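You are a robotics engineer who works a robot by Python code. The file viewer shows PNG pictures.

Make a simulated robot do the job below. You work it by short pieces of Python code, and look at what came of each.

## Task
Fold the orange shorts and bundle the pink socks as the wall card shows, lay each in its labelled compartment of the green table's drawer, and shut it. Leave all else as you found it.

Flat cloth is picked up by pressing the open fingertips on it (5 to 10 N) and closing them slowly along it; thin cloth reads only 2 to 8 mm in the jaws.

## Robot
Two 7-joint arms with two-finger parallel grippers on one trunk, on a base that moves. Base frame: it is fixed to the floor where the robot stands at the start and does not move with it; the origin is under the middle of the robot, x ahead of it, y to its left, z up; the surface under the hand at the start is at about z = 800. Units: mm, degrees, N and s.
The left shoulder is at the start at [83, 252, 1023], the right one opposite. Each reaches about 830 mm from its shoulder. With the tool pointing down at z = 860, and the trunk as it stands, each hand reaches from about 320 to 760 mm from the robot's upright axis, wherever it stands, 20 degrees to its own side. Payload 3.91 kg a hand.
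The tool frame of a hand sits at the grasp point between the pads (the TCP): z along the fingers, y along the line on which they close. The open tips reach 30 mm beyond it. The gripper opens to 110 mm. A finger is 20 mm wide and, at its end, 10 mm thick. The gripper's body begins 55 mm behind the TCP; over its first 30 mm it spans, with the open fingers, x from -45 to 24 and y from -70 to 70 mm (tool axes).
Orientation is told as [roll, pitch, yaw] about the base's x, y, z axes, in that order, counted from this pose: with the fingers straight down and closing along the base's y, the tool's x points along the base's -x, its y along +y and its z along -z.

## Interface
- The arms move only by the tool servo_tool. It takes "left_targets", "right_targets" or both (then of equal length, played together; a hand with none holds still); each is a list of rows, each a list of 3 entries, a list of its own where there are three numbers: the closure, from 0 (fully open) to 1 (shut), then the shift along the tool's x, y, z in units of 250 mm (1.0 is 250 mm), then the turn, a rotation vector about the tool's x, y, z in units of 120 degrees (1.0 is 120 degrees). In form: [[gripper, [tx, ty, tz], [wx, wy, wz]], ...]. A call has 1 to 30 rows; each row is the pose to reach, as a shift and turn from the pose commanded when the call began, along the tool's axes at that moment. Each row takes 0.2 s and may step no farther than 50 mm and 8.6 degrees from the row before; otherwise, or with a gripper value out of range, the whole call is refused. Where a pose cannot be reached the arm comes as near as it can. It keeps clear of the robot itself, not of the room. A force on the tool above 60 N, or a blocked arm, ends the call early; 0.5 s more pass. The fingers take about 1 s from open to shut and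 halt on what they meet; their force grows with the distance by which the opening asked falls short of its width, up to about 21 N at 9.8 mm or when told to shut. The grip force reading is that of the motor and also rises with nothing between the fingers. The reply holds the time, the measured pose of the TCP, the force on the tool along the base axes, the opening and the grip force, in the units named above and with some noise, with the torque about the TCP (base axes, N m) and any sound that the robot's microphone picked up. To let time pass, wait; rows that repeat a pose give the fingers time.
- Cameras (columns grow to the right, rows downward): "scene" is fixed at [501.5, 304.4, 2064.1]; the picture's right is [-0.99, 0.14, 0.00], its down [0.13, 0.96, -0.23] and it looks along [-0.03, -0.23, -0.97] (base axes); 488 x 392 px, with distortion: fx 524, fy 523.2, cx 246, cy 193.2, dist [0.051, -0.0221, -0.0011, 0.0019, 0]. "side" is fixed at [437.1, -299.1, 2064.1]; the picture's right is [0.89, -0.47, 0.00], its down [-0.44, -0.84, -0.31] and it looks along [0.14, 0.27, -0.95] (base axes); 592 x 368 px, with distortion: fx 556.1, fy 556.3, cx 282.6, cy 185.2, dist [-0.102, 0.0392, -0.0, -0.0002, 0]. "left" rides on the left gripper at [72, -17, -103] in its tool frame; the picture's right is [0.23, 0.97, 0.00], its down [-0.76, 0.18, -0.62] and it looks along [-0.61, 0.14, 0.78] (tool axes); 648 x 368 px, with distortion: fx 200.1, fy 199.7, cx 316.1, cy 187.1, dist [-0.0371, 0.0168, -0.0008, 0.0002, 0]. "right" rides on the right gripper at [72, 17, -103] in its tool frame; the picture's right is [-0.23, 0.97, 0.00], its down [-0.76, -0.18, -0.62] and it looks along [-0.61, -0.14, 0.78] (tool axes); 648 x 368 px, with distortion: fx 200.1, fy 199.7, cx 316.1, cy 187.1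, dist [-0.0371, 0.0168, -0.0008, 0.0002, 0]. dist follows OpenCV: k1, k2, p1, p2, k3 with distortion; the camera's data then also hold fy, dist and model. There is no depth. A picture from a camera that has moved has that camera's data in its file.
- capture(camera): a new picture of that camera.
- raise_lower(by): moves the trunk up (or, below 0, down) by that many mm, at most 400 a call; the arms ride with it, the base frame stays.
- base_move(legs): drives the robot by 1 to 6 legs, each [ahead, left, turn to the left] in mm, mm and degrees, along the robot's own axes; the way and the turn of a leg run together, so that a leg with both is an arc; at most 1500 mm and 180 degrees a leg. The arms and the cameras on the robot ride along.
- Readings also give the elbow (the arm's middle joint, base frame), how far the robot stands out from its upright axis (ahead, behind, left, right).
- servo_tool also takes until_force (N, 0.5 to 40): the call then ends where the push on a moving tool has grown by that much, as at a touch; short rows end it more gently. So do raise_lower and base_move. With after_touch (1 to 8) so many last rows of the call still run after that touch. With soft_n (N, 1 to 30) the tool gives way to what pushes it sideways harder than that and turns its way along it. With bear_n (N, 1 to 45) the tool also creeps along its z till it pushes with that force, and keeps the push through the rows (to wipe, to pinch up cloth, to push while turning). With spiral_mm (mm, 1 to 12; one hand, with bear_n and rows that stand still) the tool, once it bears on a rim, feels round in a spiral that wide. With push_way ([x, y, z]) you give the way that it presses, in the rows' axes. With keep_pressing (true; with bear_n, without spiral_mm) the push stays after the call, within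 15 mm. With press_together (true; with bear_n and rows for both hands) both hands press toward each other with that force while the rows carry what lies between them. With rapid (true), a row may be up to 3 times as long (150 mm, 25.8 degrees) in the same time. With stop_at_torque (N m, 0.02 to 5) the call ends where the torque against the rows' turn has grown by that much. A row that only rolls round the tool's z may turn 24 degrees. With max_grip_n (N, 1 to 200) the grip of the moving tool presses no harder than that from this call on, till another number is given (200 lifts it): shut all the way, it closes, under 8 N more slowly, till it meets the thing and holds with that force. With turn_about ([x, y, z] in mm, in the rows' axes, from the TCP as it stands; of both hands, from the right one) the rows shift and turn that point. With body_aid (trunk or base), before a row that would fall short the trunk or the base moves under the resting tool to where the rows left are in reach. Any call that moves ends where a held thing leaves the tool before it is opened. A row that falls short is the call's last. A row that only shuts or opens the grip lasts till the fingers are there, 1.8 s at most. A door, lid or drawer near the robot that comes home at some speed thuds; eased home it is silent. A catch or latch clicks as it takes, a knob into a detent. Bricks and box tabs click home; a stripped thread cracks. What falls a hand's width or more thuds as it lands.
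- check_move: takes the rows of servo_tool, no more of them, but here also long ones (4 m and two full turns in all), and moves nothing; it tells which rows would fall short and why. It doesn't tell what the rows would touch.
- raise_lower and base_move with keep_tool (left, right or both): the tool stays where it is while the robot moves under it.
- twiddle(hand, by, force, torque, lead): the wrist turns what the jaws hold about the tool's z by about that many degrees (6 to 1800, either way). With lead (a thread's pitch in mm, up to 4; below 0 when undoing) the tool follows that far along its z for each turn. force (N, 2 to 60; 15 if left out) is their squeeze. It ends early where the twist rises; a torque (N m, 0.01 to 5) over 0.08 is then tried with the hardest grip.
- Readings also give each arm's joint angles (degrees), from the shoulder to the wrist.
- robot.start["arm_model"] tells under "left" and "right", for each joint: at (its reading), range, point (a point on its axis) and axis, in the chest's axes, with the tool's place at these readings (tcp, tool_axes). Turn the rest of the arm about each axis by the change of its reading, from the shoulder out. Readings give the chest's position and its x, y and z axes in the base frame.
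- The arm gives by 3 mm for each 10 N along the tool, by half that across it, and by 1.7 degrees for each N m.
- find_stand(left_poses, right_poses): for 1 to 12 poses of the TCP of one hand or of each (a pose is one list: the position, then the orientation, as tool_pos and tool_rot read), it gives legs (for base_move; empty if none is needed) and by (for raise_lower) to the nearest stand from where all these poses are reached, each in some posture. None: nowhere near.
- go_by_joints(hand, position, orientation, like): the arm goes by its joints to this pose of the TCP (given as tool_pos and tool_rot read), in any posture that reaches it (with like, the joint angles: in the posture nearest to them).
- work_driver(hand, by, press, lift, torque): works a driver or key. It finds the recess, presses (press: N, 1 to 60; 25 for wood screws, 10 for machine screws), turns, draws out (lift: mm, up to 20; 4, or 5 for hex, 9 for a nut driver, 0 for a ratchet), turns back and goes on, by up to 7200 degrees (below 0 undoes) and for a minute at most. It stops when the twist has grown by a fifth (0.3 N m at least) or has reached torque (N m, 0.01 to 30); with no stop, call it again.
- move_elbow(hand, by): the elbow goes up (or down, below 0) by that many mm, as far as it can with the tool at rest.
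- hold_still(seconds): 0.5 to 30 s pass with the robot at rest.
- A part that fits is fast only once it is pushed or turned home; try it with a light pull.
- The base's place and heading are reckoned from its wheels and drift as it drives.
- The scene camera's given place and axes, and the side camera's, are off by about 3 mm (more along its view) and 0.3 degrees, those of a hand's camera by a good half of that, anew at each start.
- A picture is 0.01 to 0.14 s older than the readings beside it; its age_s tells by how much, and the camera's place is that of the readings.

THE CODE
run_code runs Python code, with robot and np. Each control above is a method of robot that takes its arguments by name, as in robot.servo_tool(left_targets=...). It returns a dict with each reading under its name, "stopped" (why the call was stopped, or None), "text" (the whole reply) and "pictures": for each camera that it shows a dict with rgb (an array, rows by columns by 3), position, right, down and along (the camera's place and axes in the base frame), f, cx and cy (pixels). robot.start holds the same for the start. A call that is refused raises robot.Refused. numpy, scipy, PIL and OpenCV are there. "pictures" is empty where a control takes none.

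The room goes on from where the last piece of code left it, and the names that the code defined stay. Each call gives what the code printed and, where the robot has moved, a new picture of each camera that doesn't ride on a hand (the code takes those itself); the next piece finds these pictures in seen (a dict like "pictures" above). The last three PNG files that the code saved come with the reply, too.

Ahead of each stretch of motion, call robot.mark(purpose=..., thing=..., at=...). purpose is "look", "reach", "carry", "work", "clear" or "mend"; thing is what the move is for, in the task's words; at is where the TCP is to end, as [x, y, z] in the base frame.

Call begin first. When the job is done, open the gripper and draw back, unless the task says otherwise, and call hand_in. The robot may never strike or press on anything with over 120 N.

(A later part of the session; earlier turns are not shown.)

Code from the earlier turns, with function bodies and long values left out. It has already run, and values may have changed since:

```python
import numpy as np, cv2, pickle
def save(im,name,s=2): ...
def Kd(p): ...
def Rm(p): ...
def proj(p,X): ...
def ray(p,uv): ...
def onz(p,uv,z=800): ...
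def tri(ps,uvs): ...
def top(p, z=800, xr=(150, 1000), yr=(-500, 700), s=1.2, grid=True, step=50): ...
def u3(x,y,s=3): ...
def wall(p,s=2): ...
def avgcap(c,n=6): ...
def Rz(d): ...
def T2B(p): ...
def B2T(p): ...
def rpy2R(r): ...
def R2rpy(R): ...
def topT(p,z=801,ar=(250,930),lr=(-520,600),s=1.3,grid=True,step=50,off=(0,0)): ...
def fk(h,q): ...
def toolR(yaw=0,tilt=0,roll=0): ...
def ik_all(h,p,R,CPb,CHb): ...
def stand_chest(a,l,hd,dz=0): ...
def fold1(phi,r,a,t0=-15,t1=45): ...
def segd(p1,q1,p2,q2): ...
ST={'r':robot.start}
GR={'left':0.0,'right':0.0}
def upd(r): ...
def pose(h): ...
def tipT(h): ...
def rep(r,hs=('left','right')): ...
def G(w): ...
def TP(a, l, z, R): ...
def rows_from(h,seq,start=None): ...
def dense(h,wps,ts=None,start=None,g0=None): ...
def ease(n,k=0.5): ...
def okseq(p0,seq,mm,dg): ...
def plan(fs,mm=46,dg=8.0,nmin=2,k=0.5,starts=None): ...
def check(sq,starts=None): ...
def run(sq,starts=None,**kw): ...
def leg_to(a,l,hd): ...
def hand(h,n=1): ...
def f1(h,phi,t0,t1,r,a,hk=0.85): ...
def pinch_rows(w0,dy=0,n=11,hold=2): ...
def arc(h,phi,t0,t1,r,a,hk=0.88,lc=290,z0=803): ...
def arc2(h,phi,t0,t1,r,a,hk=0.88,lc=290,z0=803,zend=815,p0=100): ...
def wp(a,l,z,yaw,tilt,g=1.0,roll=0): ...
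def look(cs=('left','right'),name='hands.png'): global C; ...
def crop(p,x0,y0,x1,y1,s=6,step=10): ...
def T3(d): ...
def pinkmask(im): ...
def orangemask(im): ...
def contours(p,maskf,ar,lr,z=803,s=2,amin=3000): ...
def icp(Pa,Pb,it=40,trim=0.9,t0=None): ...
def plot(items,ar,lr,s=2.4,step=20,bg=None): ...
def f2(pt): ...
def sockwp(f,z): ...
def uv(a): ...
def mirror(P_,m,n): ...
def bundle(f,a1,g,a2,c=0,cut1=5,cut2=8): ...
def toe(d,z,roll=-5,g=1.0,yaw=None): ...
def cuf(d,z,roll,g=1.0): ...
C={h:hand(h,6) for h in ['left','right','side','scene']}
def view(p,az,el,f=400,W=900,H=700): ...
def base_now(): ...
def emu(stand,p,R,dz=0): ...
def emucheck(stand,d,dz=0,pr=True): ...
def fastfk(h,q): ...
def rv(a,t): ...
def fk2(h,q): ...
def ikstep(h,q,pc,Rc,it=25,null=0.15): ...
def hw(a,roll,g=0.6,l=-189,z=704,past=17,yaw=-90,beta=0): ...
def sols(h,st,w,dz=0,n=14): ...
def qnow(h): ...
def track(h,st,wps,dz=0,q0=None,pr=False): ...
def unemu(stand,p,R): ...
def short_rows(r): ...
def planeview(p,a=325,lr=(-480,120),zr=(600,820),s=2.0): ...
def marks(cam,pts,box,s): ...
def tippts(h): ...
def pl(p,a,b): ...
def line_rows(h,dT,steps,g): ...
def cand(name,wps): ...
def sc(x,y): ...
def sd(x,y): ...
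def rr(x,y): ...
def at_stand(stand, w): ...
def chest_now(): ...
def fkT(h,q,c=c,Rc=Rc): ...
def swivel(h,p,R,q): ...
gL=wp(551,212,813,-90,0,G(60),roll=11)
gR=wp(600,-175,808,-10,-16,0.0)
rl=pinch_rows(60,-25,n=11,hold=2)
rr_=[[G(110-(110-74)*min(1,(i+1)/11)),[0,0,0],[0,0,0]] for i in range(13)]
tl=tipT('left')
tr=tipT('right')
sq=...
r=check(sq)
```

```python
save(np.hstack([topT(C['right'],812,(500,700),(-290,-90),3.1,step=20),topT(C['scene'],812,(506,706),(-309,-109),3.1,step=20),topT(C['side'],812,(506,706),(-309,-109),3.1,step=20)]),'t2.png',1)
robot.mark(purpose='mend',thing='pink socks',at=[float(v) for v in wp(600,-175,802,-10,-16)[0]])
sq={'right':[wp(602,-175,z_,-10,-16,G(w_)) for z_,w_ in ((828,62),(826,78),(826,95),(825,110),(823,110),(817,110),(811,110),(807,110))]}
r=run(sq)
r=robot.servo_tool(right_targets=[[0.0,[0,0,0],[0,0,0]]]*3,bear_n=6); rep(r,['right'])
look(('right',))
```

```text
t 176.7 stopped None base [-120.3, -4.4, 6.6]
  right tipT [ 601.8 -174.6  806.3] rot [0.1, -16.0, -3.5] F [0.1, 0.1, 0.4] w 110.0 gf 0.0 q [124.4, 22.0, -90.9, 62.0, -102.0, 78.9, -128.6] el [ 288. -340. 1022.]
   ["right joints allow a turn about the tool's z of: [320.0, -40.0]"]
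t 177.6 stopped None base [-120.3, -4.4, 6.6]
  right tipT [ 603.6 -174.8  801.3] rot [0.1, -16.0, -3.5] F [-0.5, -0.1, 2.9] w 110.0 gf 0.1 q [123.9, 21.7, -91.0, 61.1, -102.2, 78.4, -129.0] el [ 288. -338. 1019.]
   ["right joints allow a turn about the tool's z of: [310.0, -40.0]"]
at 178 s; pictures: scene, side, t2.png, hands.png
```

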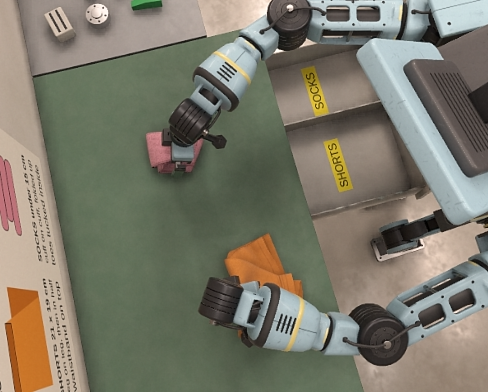

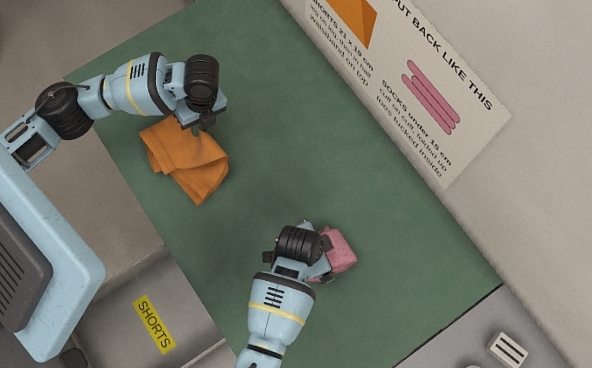

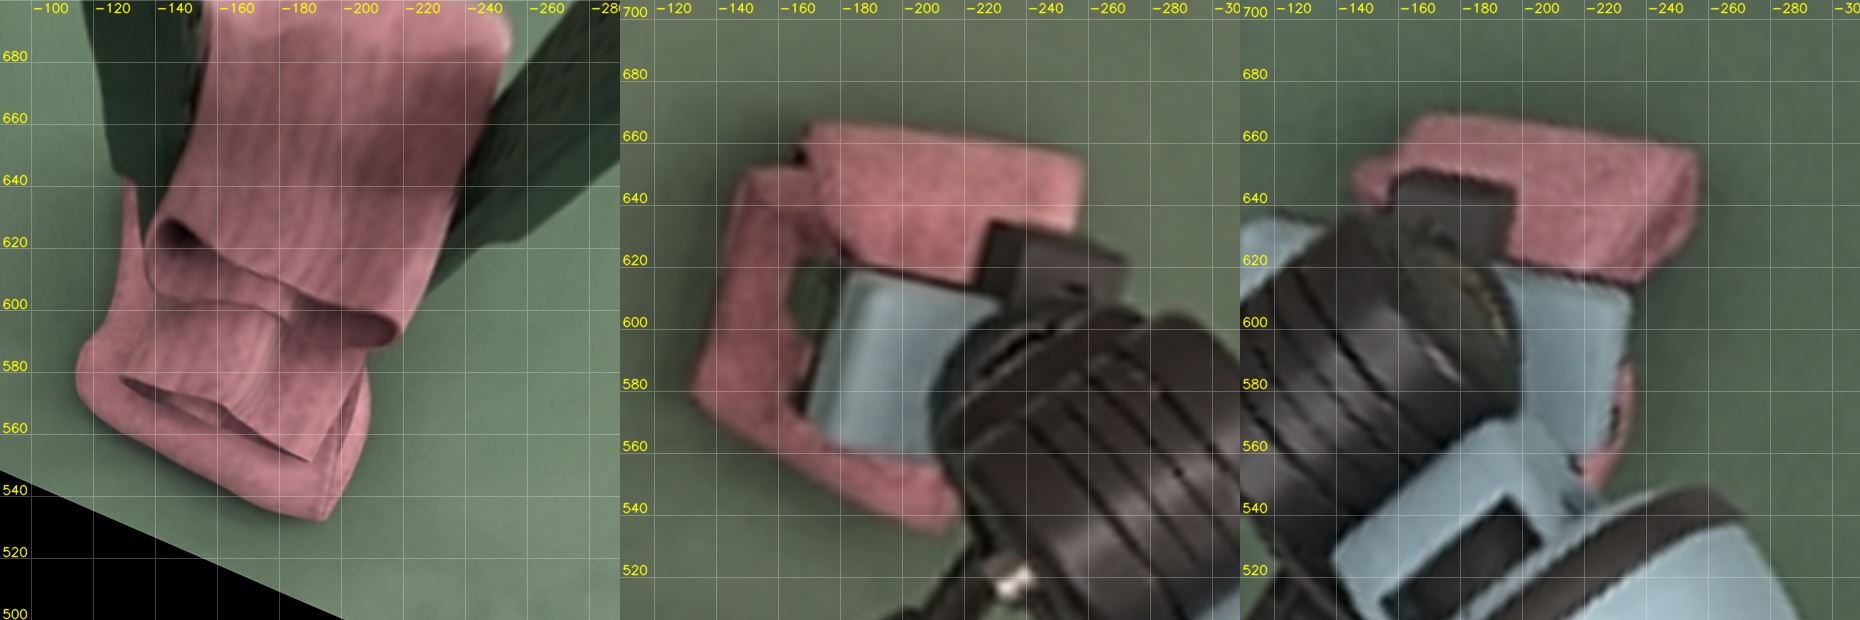

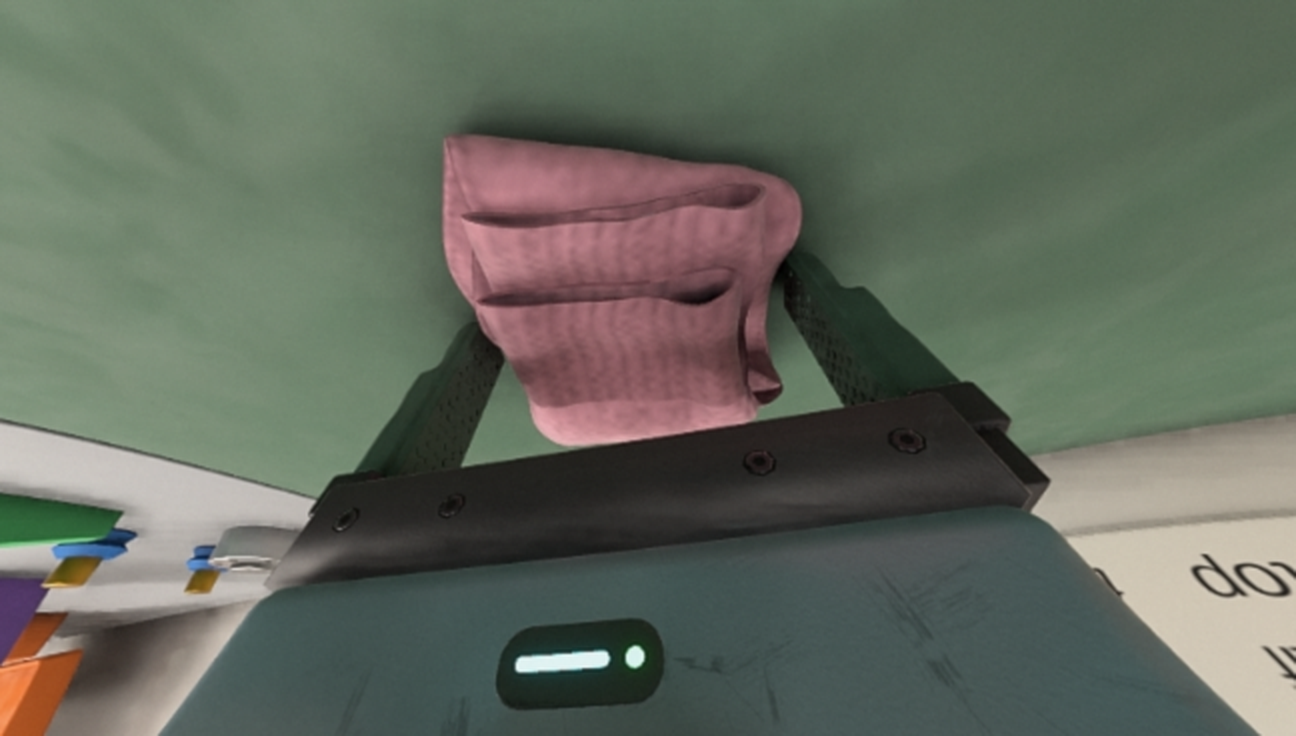

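```python
rows=[[G(110*(1-(i+1)/16)),[0,0,0],[0,0,0]] for i in range(16)]+[[1.0,[0,0,0],[0,0,0]]]*2
r=robot.servo_tool(right_targets=rows,bear_n=5,max_grip_n=12); GR['right']=1.0; rep(r,['right'])
im0=hand('right',2)['rgb']
robot.mark(purpose='carry',thing='pink socks',at=[float(v) for v in wp(190,-306,670,-10,-16)[0]])
tr=tipT('right')
sq=plan({'right':dense('right',[wp(tr[0]-2,tr[1],tr[2]+40,-10,-16,1.0)])},mm=10)
run(sq); look(('right',))
save(np.vstack([im0,C['right']['rgb']]),'hands.png',2)
save(np.hstack([crop(C['scene'],130,100,230,190,8),crop(C['side'],270,200,370,290,8)]),'c.png',1)
```

```text
t 183.9 stopped None base [-120.3, -4.4, 6.6]
  right tipT [ 604.2 -175.2  801.4] rot [0.2, -15.9, -3.5] F [0.0, -0.4, 5.1] w 19.9 gf 10.0 q [123.9, 21.6, -90.8, 60.8, -102.1, 78.4, -129.3] el [ 288. -337. 1019.]
   ["right joints allow a turn about the tool's z of: [310.0, -40.0]"]
t 185.4 stopped None base [-120.3, -4.4, 6.6]
  right tipT [ 601.8 -175.1  838.7] rot [0.2, -15.9, -3.4] F [0.1, 0.3, -0.2] w 19.0 gf 11.1 q [127.0, 21.9, -89.6, 61.5, -100.6, 81.9, -129.6] el [ 288. -339. 1037.]
   ["right joints allow a turn about the tool's z of: [320.0, -40.0]"]
at 185 s; pictures: scene, side, hands.png, c.png
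```

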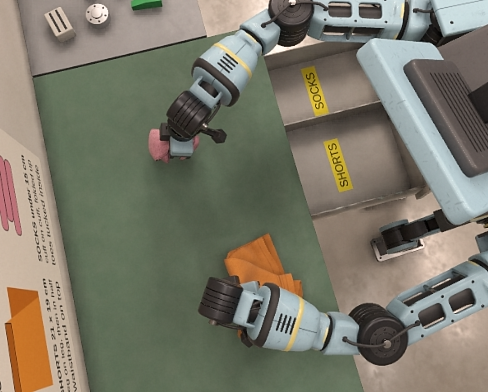

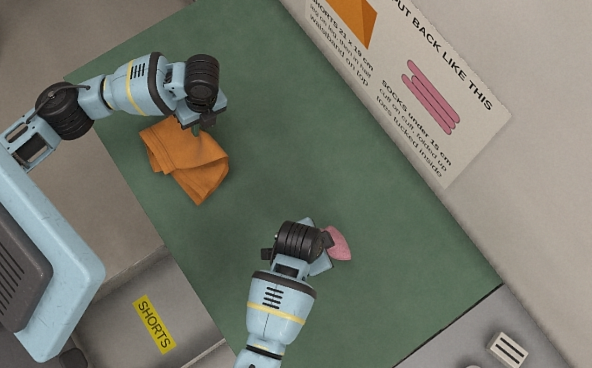

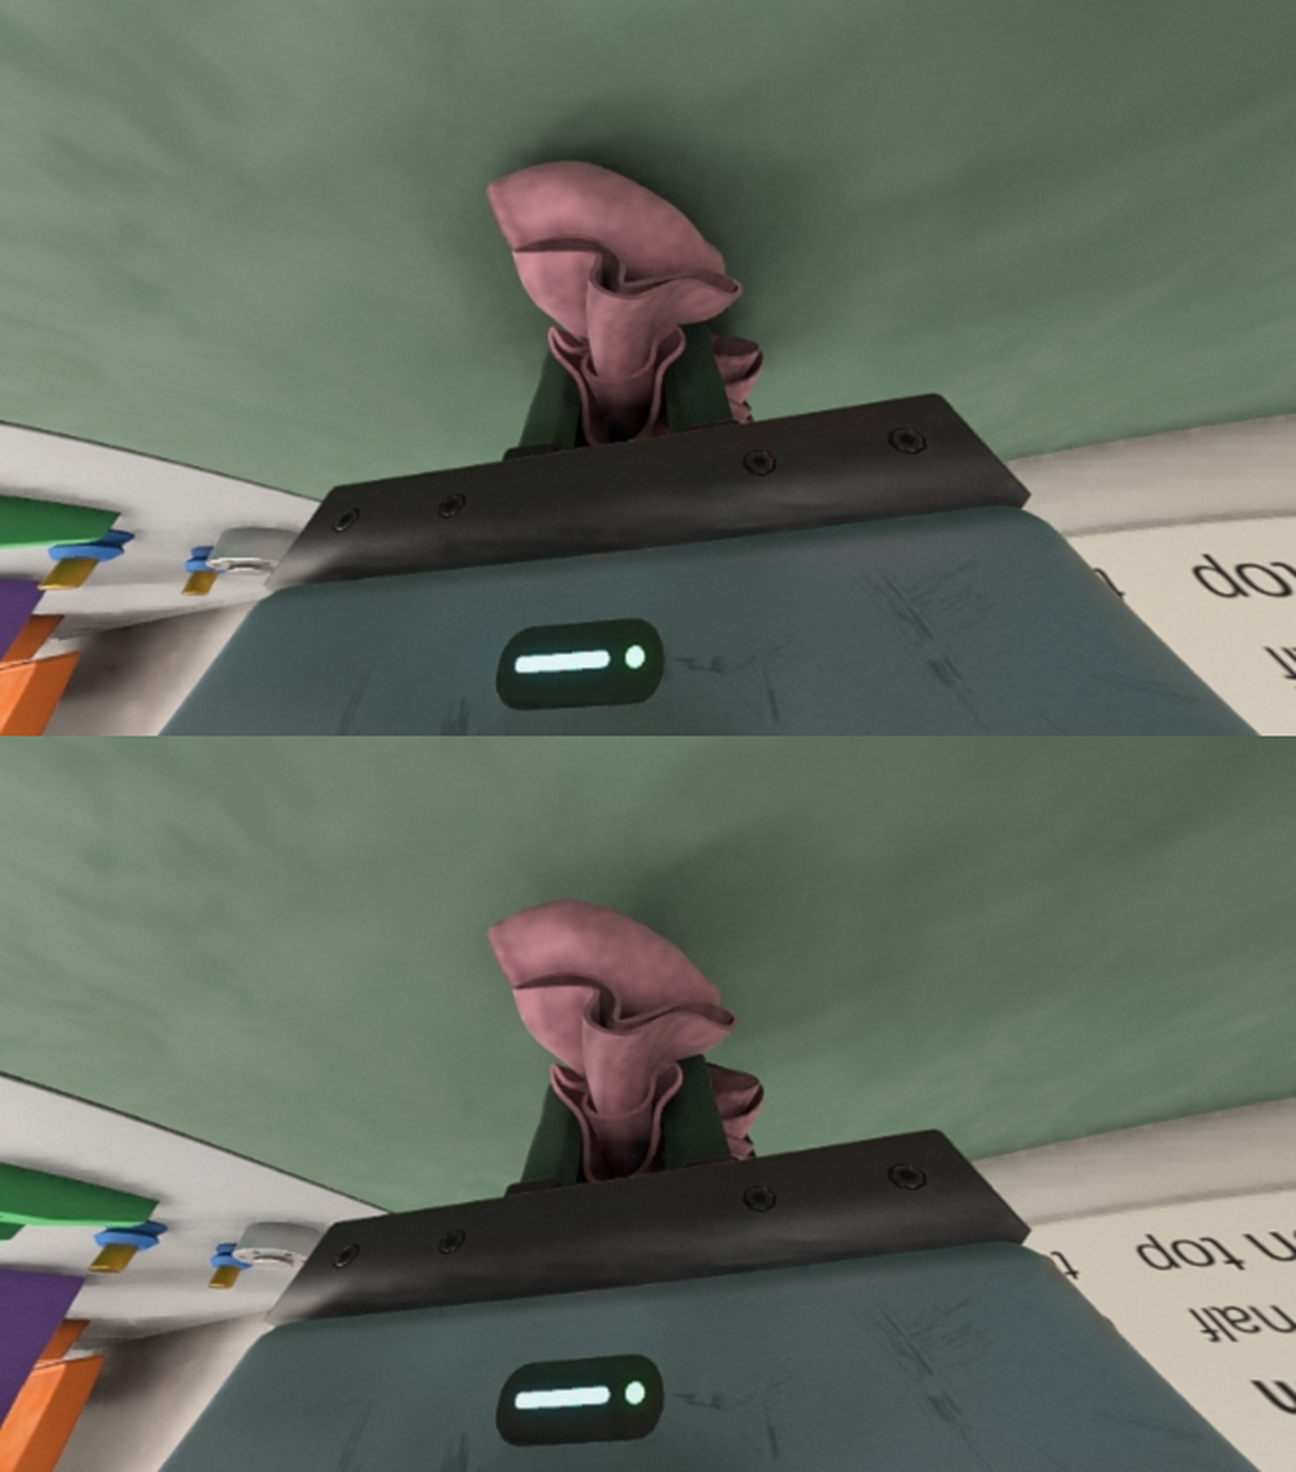

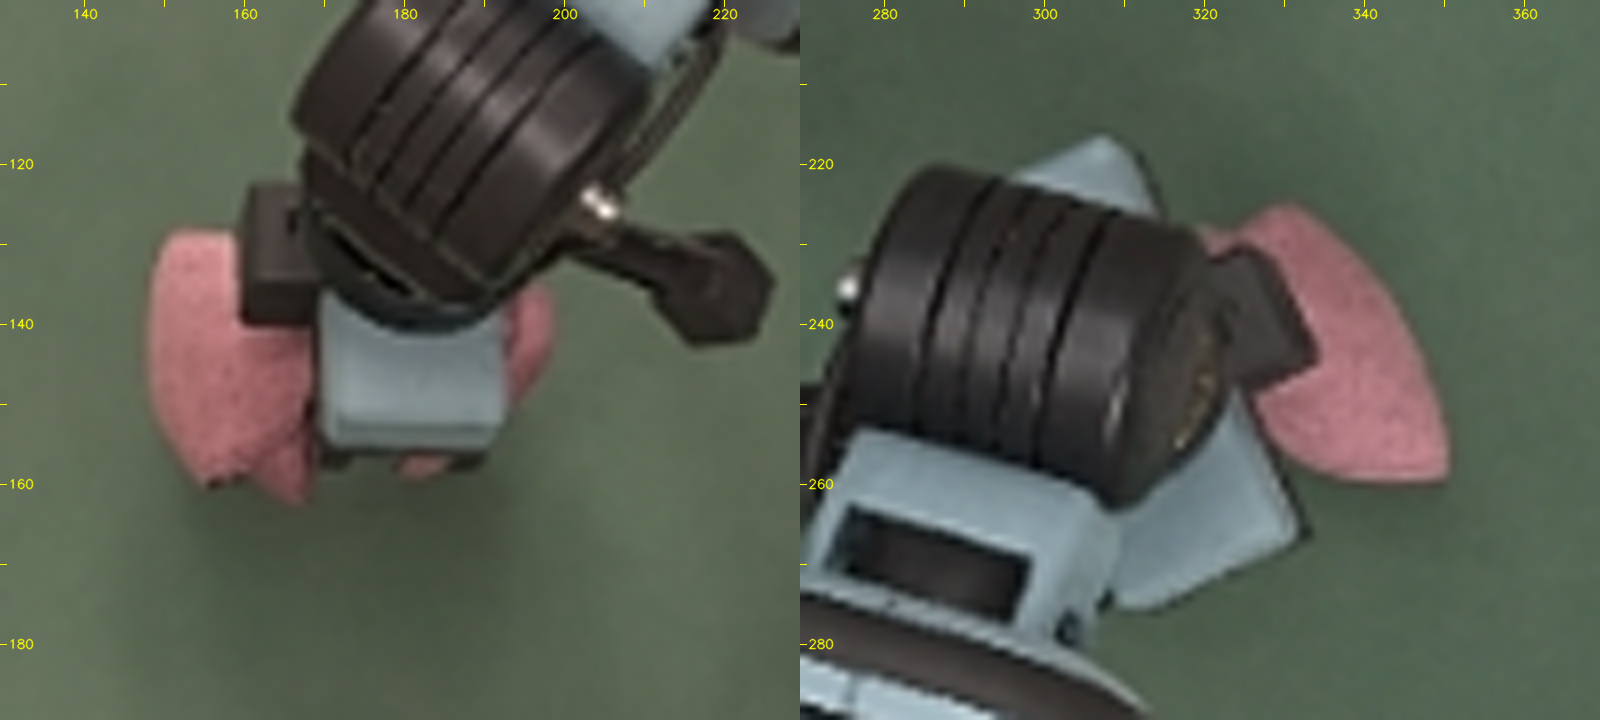

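```python
L=(-275,-195,0)
cL=at_stand(L,wp(150,-74,995,-90,0,1.0,roll=0))
cR=at_stand(L,wp(205,-308,880,-6,-16,1.0))
print(B2T(cL[0]),B2T(cR[0]))
tl=tipT('left')
fL=dense('left',[wp(495,212,930,-90,0,1.0,roll=7),wp(455,205,990,-90,0,1.0,roll=2),cL],ts=[0,3,6,11])
sq=plan({'left':fL,'right':dense('right',[wp(575,-168,872,-9,-16,1.0),cR],ts=[0,3,11])},mm=24)
r=check(sq)
if 'short' not in r['text']:
    robot.mark(purpose='carry',thing='orange shorts and pink socks',at=[float(v) for v in wp(230,-74,690,-90,0)[0]])
    run(sq); look()
    save(np.hstack([crop(C['scene'],200,100,400,340,4),crop(C['side'],60,110,300,350,4)]),'c.png',1)
```

```text
[ 304.53429796  131.51992338 1025.        ] [ 352.12398667 -101.45101847  908.83785088]
check 18 rows: every row is in reach
t 189.5 stopped None base [-120.3, -4.4, 6.6]
  left tipT [304.6 130.4 995.4] rot [-0.2, -0.1, -83.4] F [0.0, 0.2, -1.1] w 7.8 gf 13.1 q [150.8, 34.2, -86.2, 111.4, 117.6, -98.7, -10.0] el [ 225.  423. 1155.]
  right tipT [ 360.7 -101.2  879.6] rot [-0.1, -15.8, 0.1] F [0.1, 0.3, -0.3] w 19.0 gf 11.0 q [133.1, 33.0, -86.9, 120.1, -95.6, 94.3, -86.8] el [ 260. -399. 1070.]
   ["left joints allow a turn about the tool's z of: [170.0, -190.0]", "right joints allow a turn about the tool's z of: [260.0, -80.0]"]
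at 193 s; pictures: scene, side, hands.png, c.png
```

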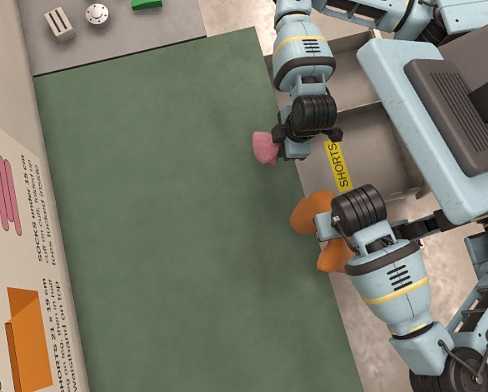

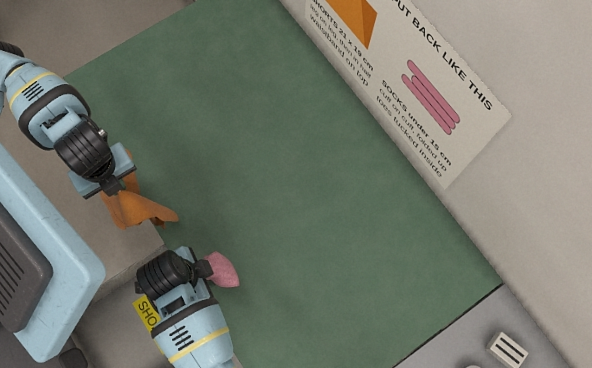

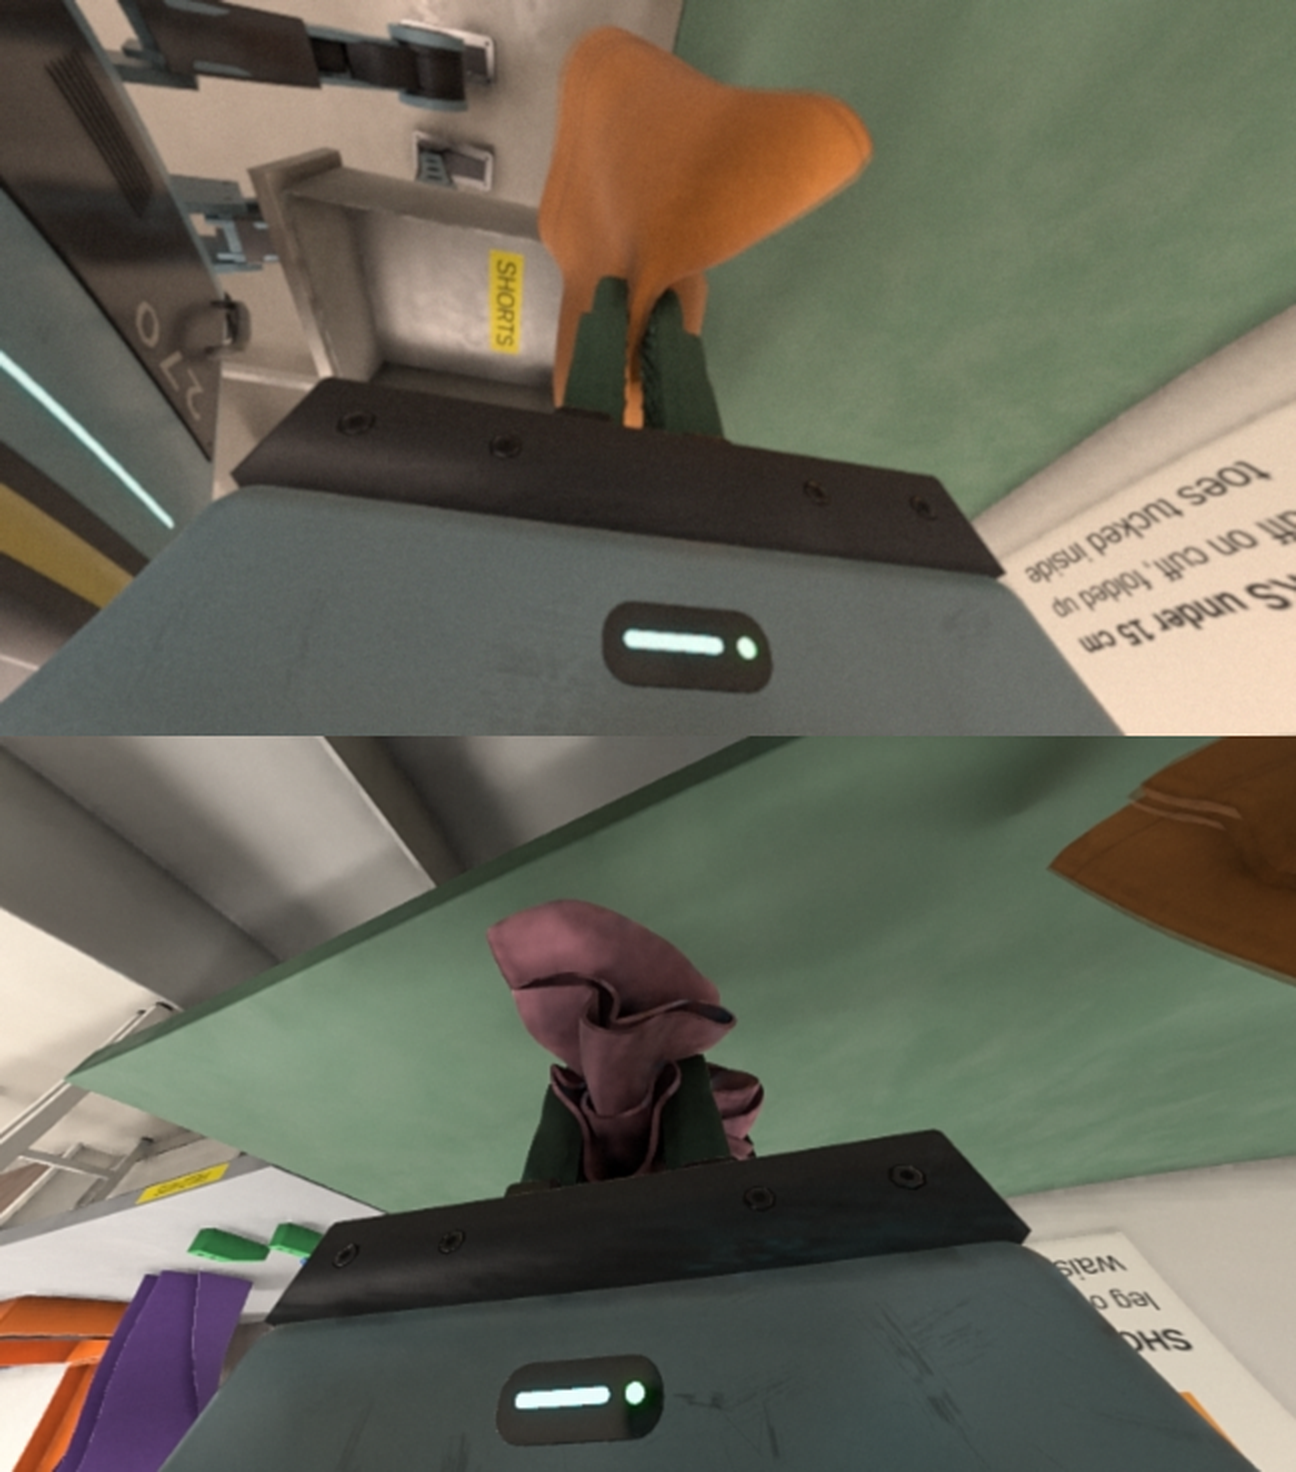

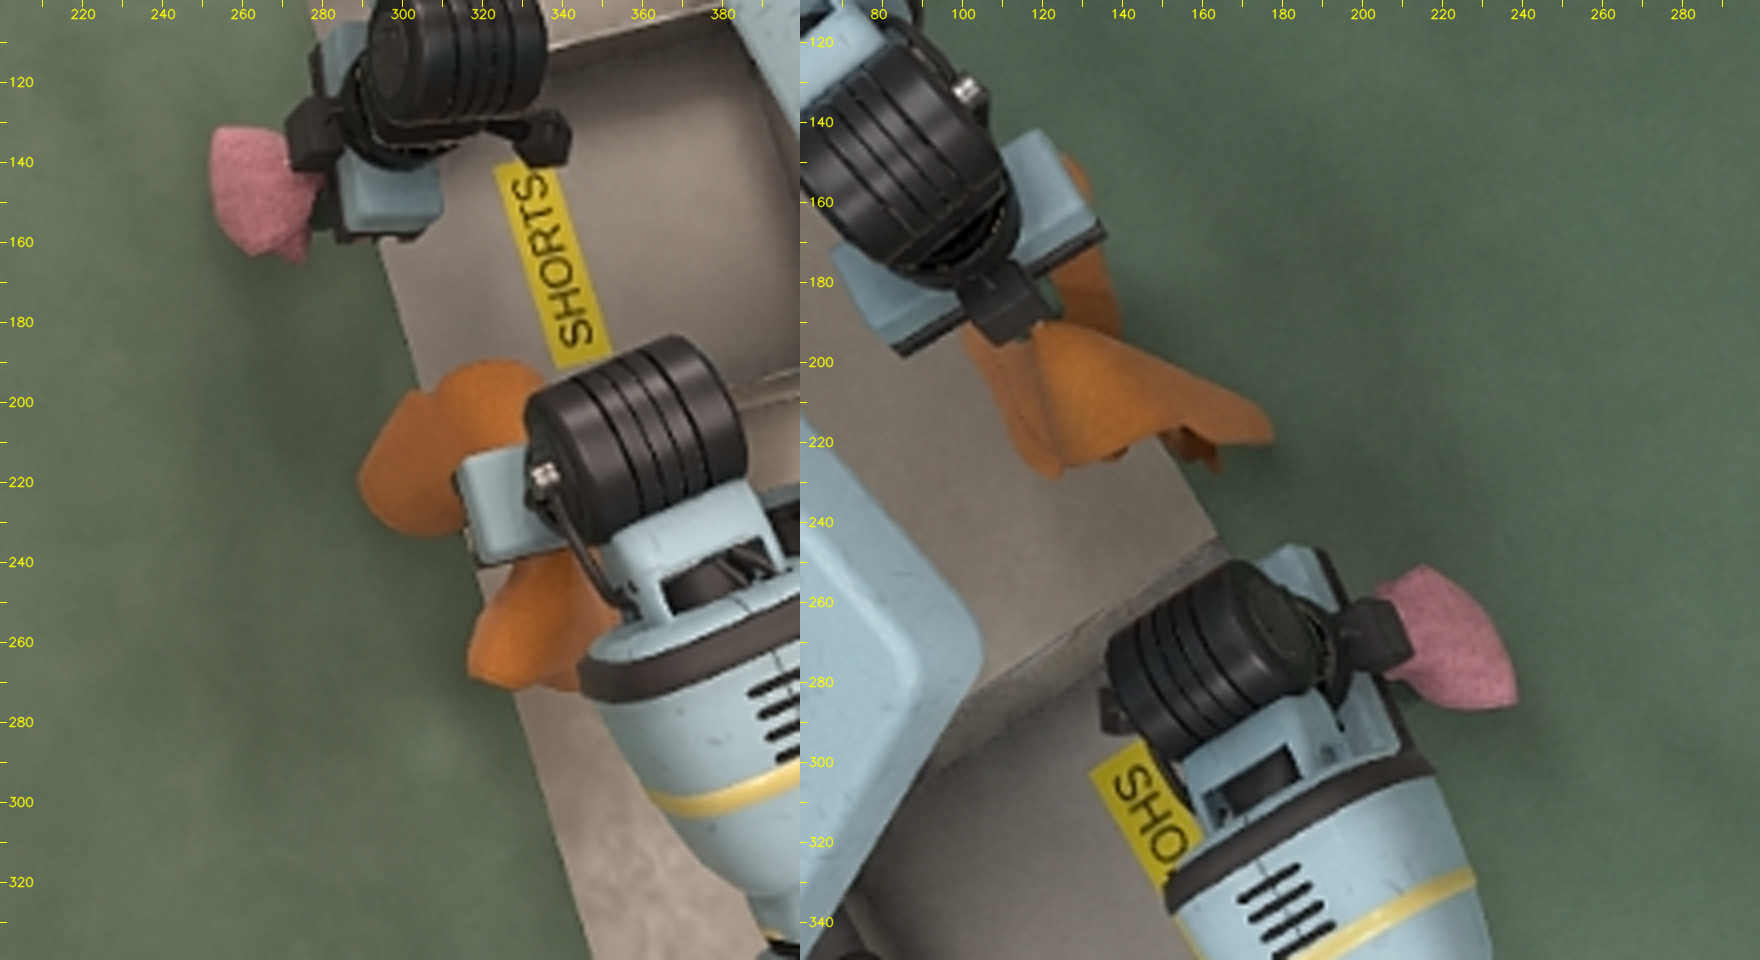

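```python
C={h:hand(h,3) for h in ['left','right','side','scene']}
def bright(im,g=0.6): return (255*(im/255.)**g).astype(np.uint8)
save(bright(np.hstack([crop(C['scene'],275,175,375,285,8),crop(C['side'],85,130,195,240,8)])),'c.png',1)
save(bright(np.hstack([crop(C['left'],250,0,450,220,4),crop(C['right'],498,0,648,146,6)[:876].repeat(1,0) if False else np.pad(crop(C['right'],498,0,648,146,6),((0,4),(0,0),(0,0)))])),'c2.png',1)
```

```text
at 193 s; pictures: c.png, c2.png
```

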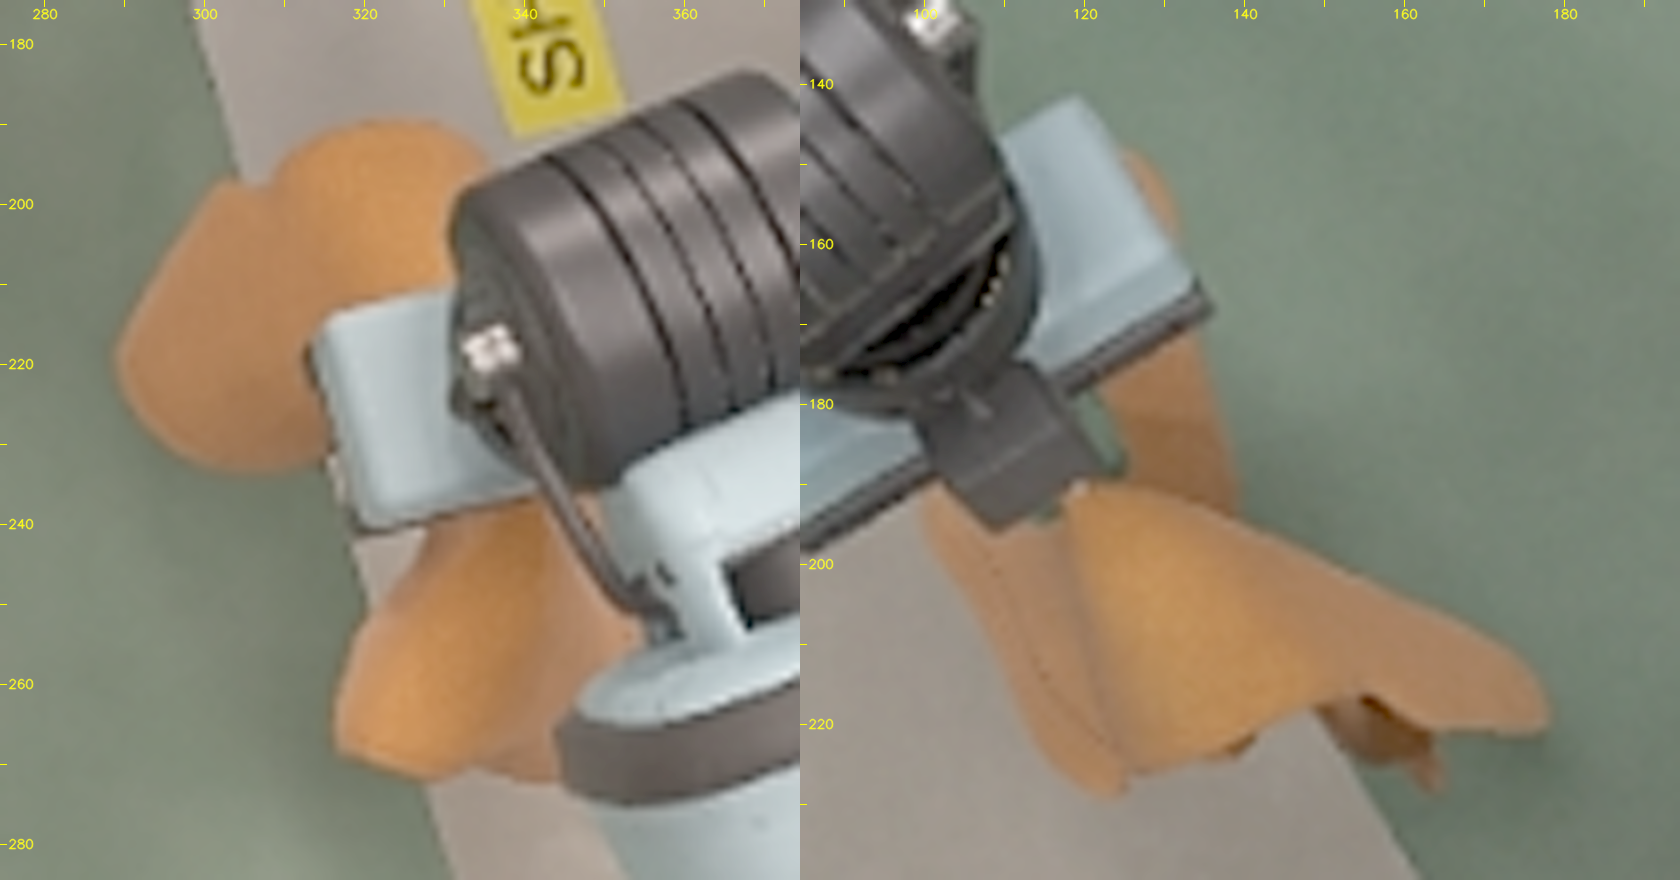

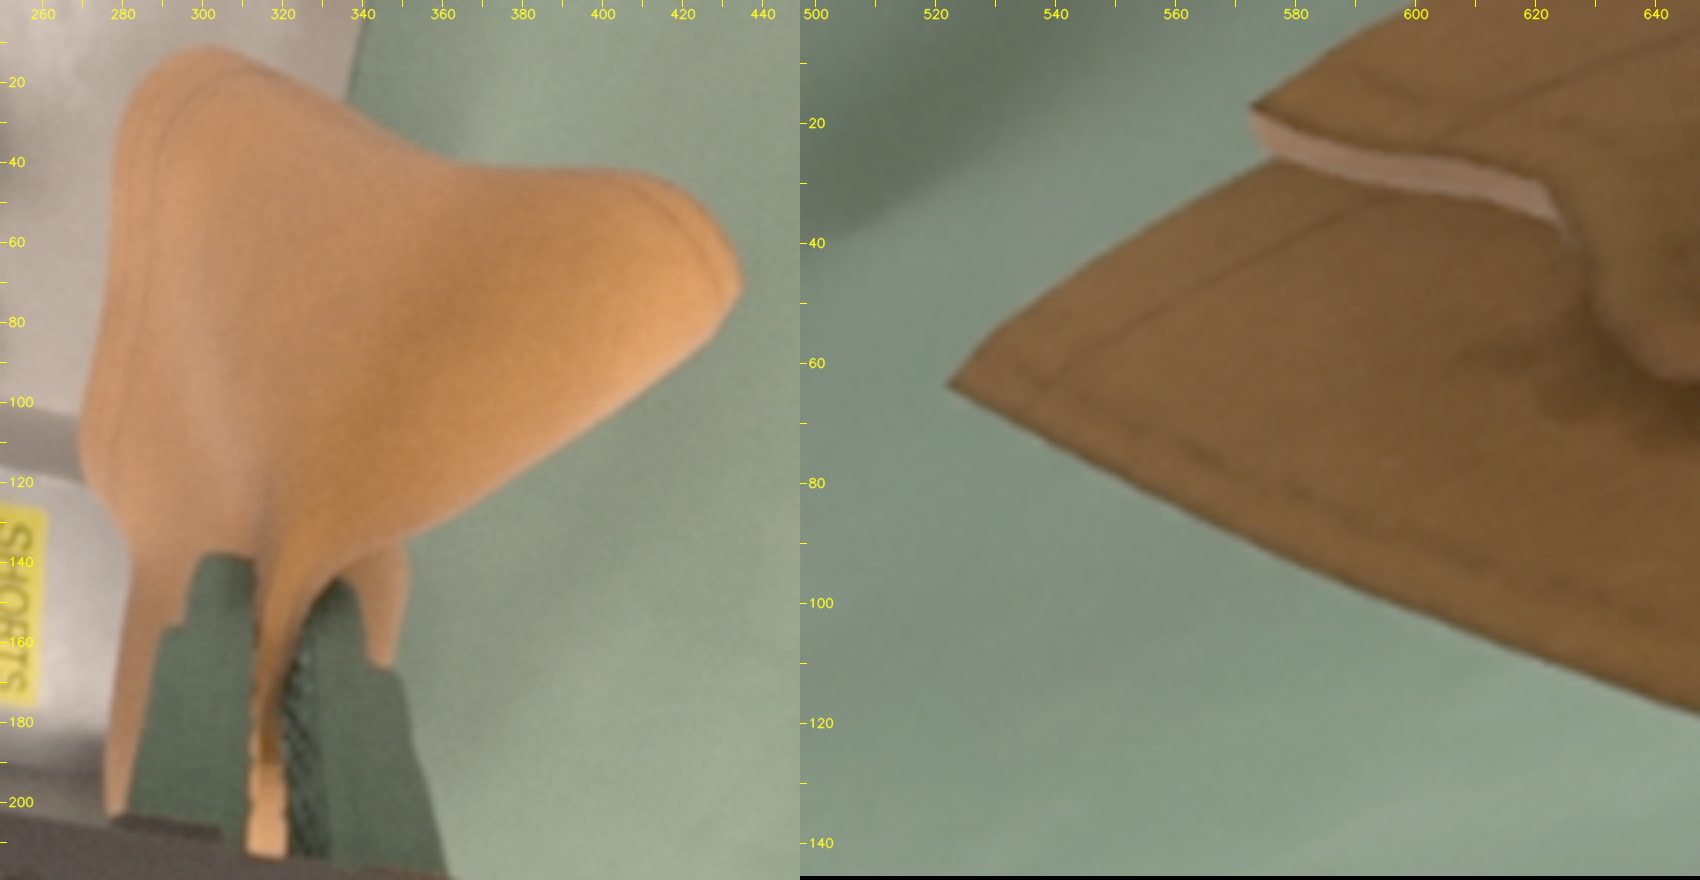

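```python
def shifted(p,d):
    q=dict(p); q['position']=np.array(p['position'])+T2B([d[0],d[1],0]); return q
def TT(d,drift=(6,-19),CC=None):
    CC=CC or C
    X,e=tri([shifted(CC[c],drift) if c in('left','right') else CC[c] for c in d],[d[c] for c in d]); return np.round(B2T(X)),np.round(np.array(e),1).tolist()
tipF=tipT('left')+np.array([6,-19,0]); print('tip',tipF)
for nm,d in {'A hem/side164':{'side':(164.5,227.5),'right':(522,63)},'A hem/side178':{'side':(178,219),'right':(522,63)},'B hem/side164':{'side':(164.5,227.5),'right':(572,17)},
 'B hem/side139':{'side':(139,224),'right':(572,17)},'Ahem/scene':{'scene':(302,197),'right':(522,63)},'sc302/sd164':{'scene':(302,197),'side':(164.5,227.5)},'lobe':{'scene':(289,220),'side':(178,219)},
 'lobe2':{'scene':(322,189),'side':(124,228)},'lobe3':{'scene':(322,189),'side':(138,223)},
 '+l fold':{'scene':(317,267),'left':(435,70)},'+l waist':{'scene':(345,272),'left':(298,12)}}.items():
    X,e=TT(d); print(nm,X,np.round(X-tipF),e)
```

```text
tip [310.63507227 111.39121367 995.40022846]
A hem/side164 [352.  29. 865.] [  41.  -82. -130.] [[4.9, 2.1], [30.3, -16.4]]
A hem/side178 [381.  49. 831.] [  70.  -62. -164.] [[0.7, 0.3], [3.2, -1.8]]
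B hem/side164 [346.  42. 853.] [  35.  -69. -142.] [[0.5, 0.1], [3.9, -2.6]]
B hem/side139 [322.  52. 872.] [  11.  -59. -123.] [[12.8, 3.9], [-1572.0, -1017.0]]
Ahem/scene [342.   8. 878.] [  31. -103. -117.] [[-1.9, -0.9], [11.3, -10.1]]
sc302/sd164 [347.  21. 925.] [ 36. -90. -70.] [[-0.5, 0.0], [-0.5, 0.2]]
lobe [378.  49. 835.] [  67.  -62. -160.] [[-0.7, 0.0], [-0.7, 0.3]]
lobe2 [ 300.   33. 1010.] [-11. -78.  15.] [[7.3, -0.9], [7.4, -2.7]]
lobe3 [ 314.   31. 1006.] [  3. -80.  11.] [[0.4, -0.0], [0.4, -0.1]]
+l fold [367. 182. 991.] [56. 71. -4.] [[-0.0, -0.1], [0.2, -0.5]]
+l waist [262. 197. 729.] [ -49.   86. -266.] [[0.3, 0.3], [0.3, 0.9]]
at 193 s; pictures: none, as the robot has not moved
```

```python
L=(-365,-192,0)
# reach test of the whole laying path from that stand
lay=[(-90,-67,875,20),(-30,-67,850,22),(20,-67,815,22),(65,-67,775,22),(105,-67,730,20),(140,-67,698,18),(180,-67,675,15)]
s0=unemu(L,*pose('left'))
f_=dense('left',[wp(-50,-67,960,-90,0,1.0,roll=12)]+[wp(a_,l_,z_,-90,0,1.0,roll=ro) for a_,l_,z_,ro in lay],start=s0)
fr=dense('right',[wp(190,-306,780,-4,-16,1.0),wp(190,-306,668,-4,-16,1.0)],start=unemu(L,*pose('right')))
us=np.linspace(0.034,1,30)
r=emucheck(L,{'left':[f_(u) for u in us],'right':[fr(u) for u in us]})
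if 'short' not in r['text']:
    r=robot.base_move(legs=[leg_to(*L)]); rep(r); look()
```

```text
(-365, -192, 0) every row is in reach
t 204.0 stopped None base [-341.1, -236.8, 6.4]
  left tipT [ 58.7 -70.8 995.8] rot [-0.3, -0.1, -83.3] F [-0.4, -0.2, -1.1] w 7.8 gf 12.7 q [150.8, 34.2, -86.2, 111.3, 117.6, -98.7, -10.1] el [ -22.  222. 1155.]
  right tipT [ 115.1 -302.3  879.8] rot [-0.1, -15.8, 0.2] F [0.1, 0.1, 0.1] w 19.0 gf 10.3 q [133.1, 33.0, -86.9, 120.1, -95.6, 94.2, -86.9] el [  15. -600. 1070.]
at 207 s; pictures: scene, side, hands.png
```

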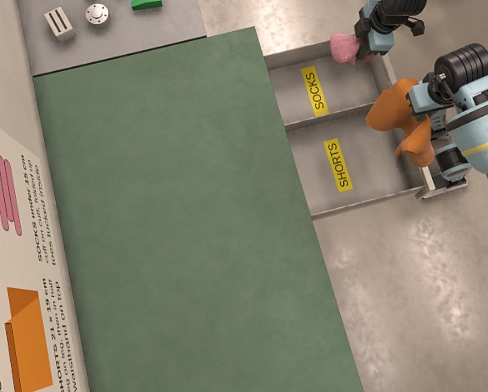

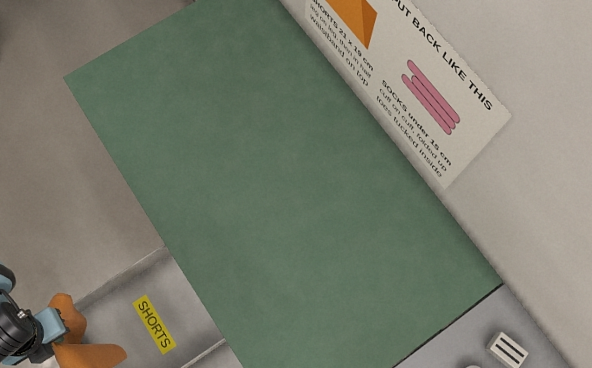

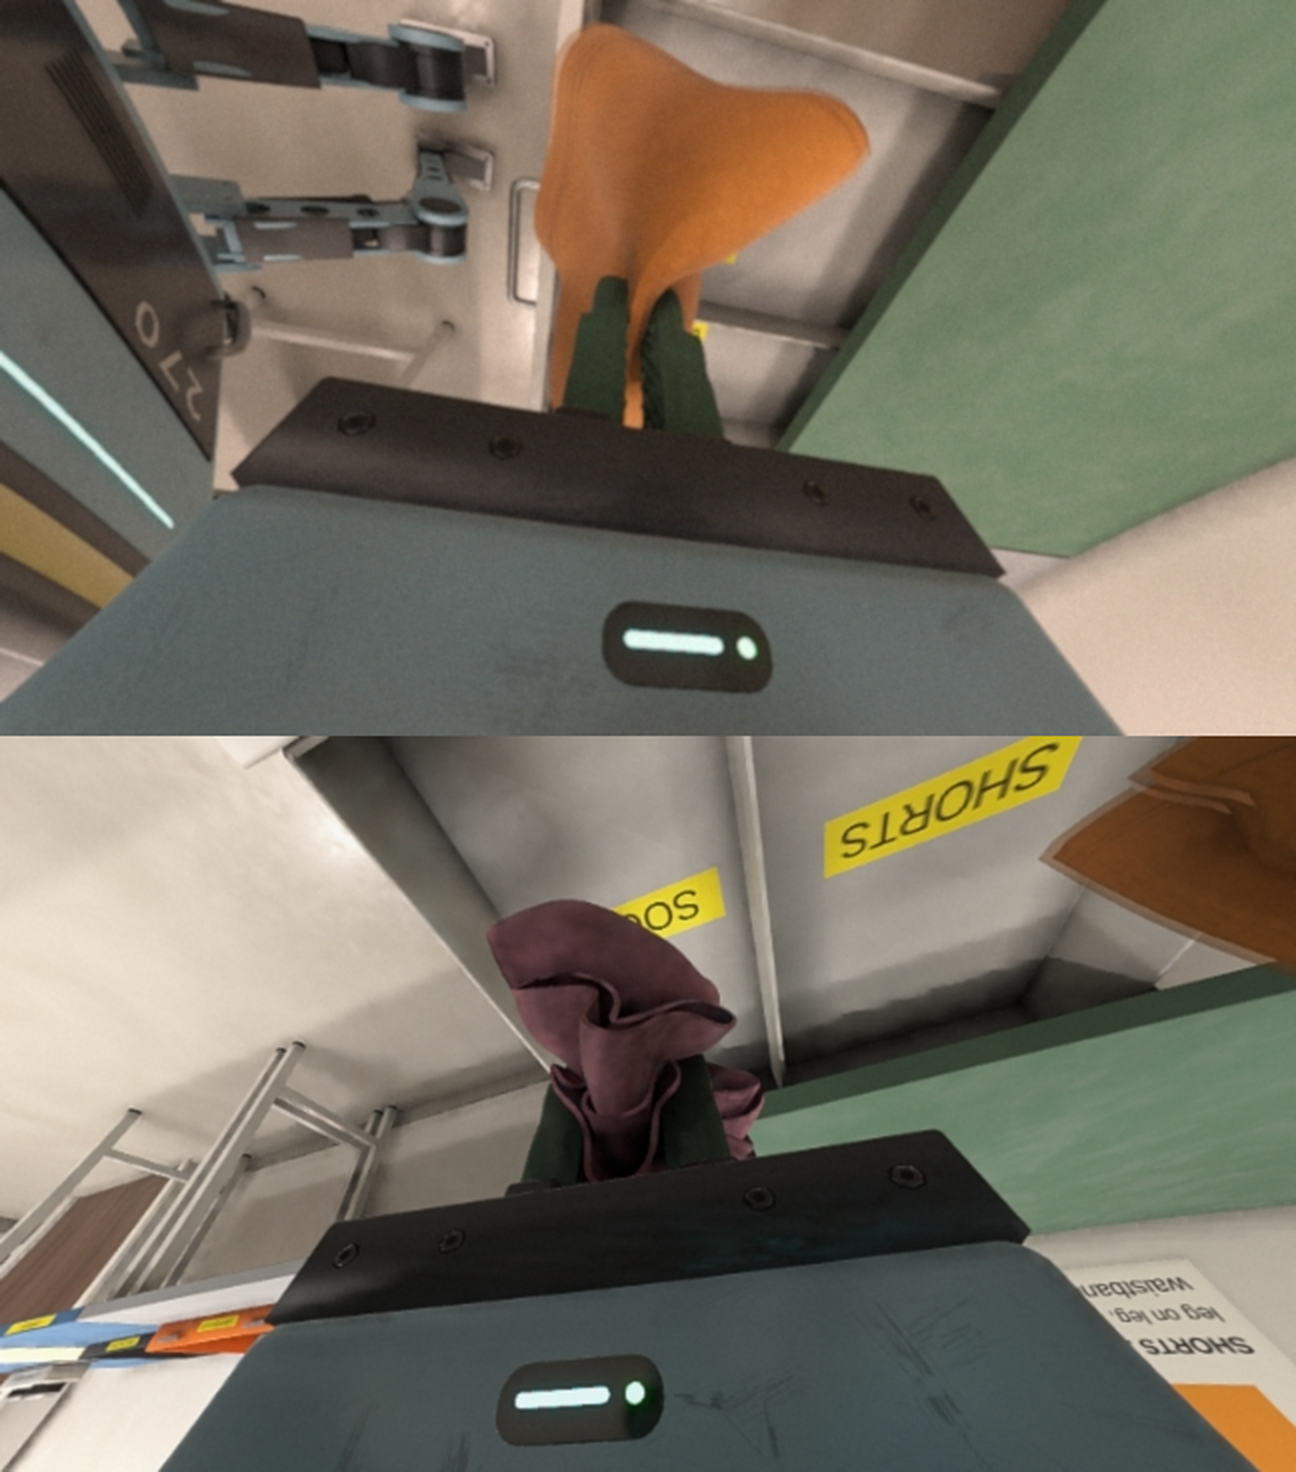

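```python
C={h:hand(h,2) for h in ['left','right','side','scene']}
ar=(-80,420);lr=(-470,110)
save(np.hstack([topT(C['right'],666,ar,lr,1.6),topT(C['scene'],666,ar,lr,1.6)]),'t.png',1)
save(np.hstack([topT(C['right'],742,ar,lr,1.6),topT(C['left'],742,ar,lr,1.6)]),'t2.png',1)
def r2(x,y): return (x/2-.25,(y-736)/2-.25)
for nm,u in {'socks lab near-left':r2(717,867),'socks lab far-left':r2(725,914),'shorts lab near-right':r2(825,823),'shorts lab far-right':r2(824,877)}.items(): print(nm,np.round(B2T(onz(C['right'],u,666)),1))
print('right wall top',np.round(B2T(onz(C['right'],[r2(292,757),r2(420,905),r2(548,1060)],741)),1))
print('divider top',np.round(B2T(onz(C['right'],[r2(745,745),r2(762,900),r2(780,1060)],718)),1))
print('left wall top (left cam)',np.round(B2T(onz(C['left'],[(335,1),(400,22),(495,50)],742)),1))
print('divider (left cam)',np.round(B2T(onz(C['left'],[(352,161),(415,173)],718)),1))
```

```text
socks lab near-left [[ 165.6 -237.1  666. ]]
socks lab far-left [[ 204.8 -236.8  666. ]]
shorts lab near-right [[ 162.7 -158.8  666. ]]
shorts lab far-right [[ 202.  -157.7  666. ]]
right wall top [[  14.2 -424.1  741. ]
 [  88.1 -418.9  741. ]
 [ 237.2 -413.   741. ]]
divider top [[  86.4 -219.5  718. ]
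 [ 172.6 -217.   718. ]
 [ 346.6 -211.3  718. ]]
left wall top (left cam) [[ 58.8  39.4 742. ]
 [160.2  40.2 742. ]
 [325.3  44.4 742. ]]
divider (left cam) [[ 180.9 -219.4  718. ]
 [ 345.6 -214.6  718. ]]
at 207 s; pictures: t.png, t2.png
```

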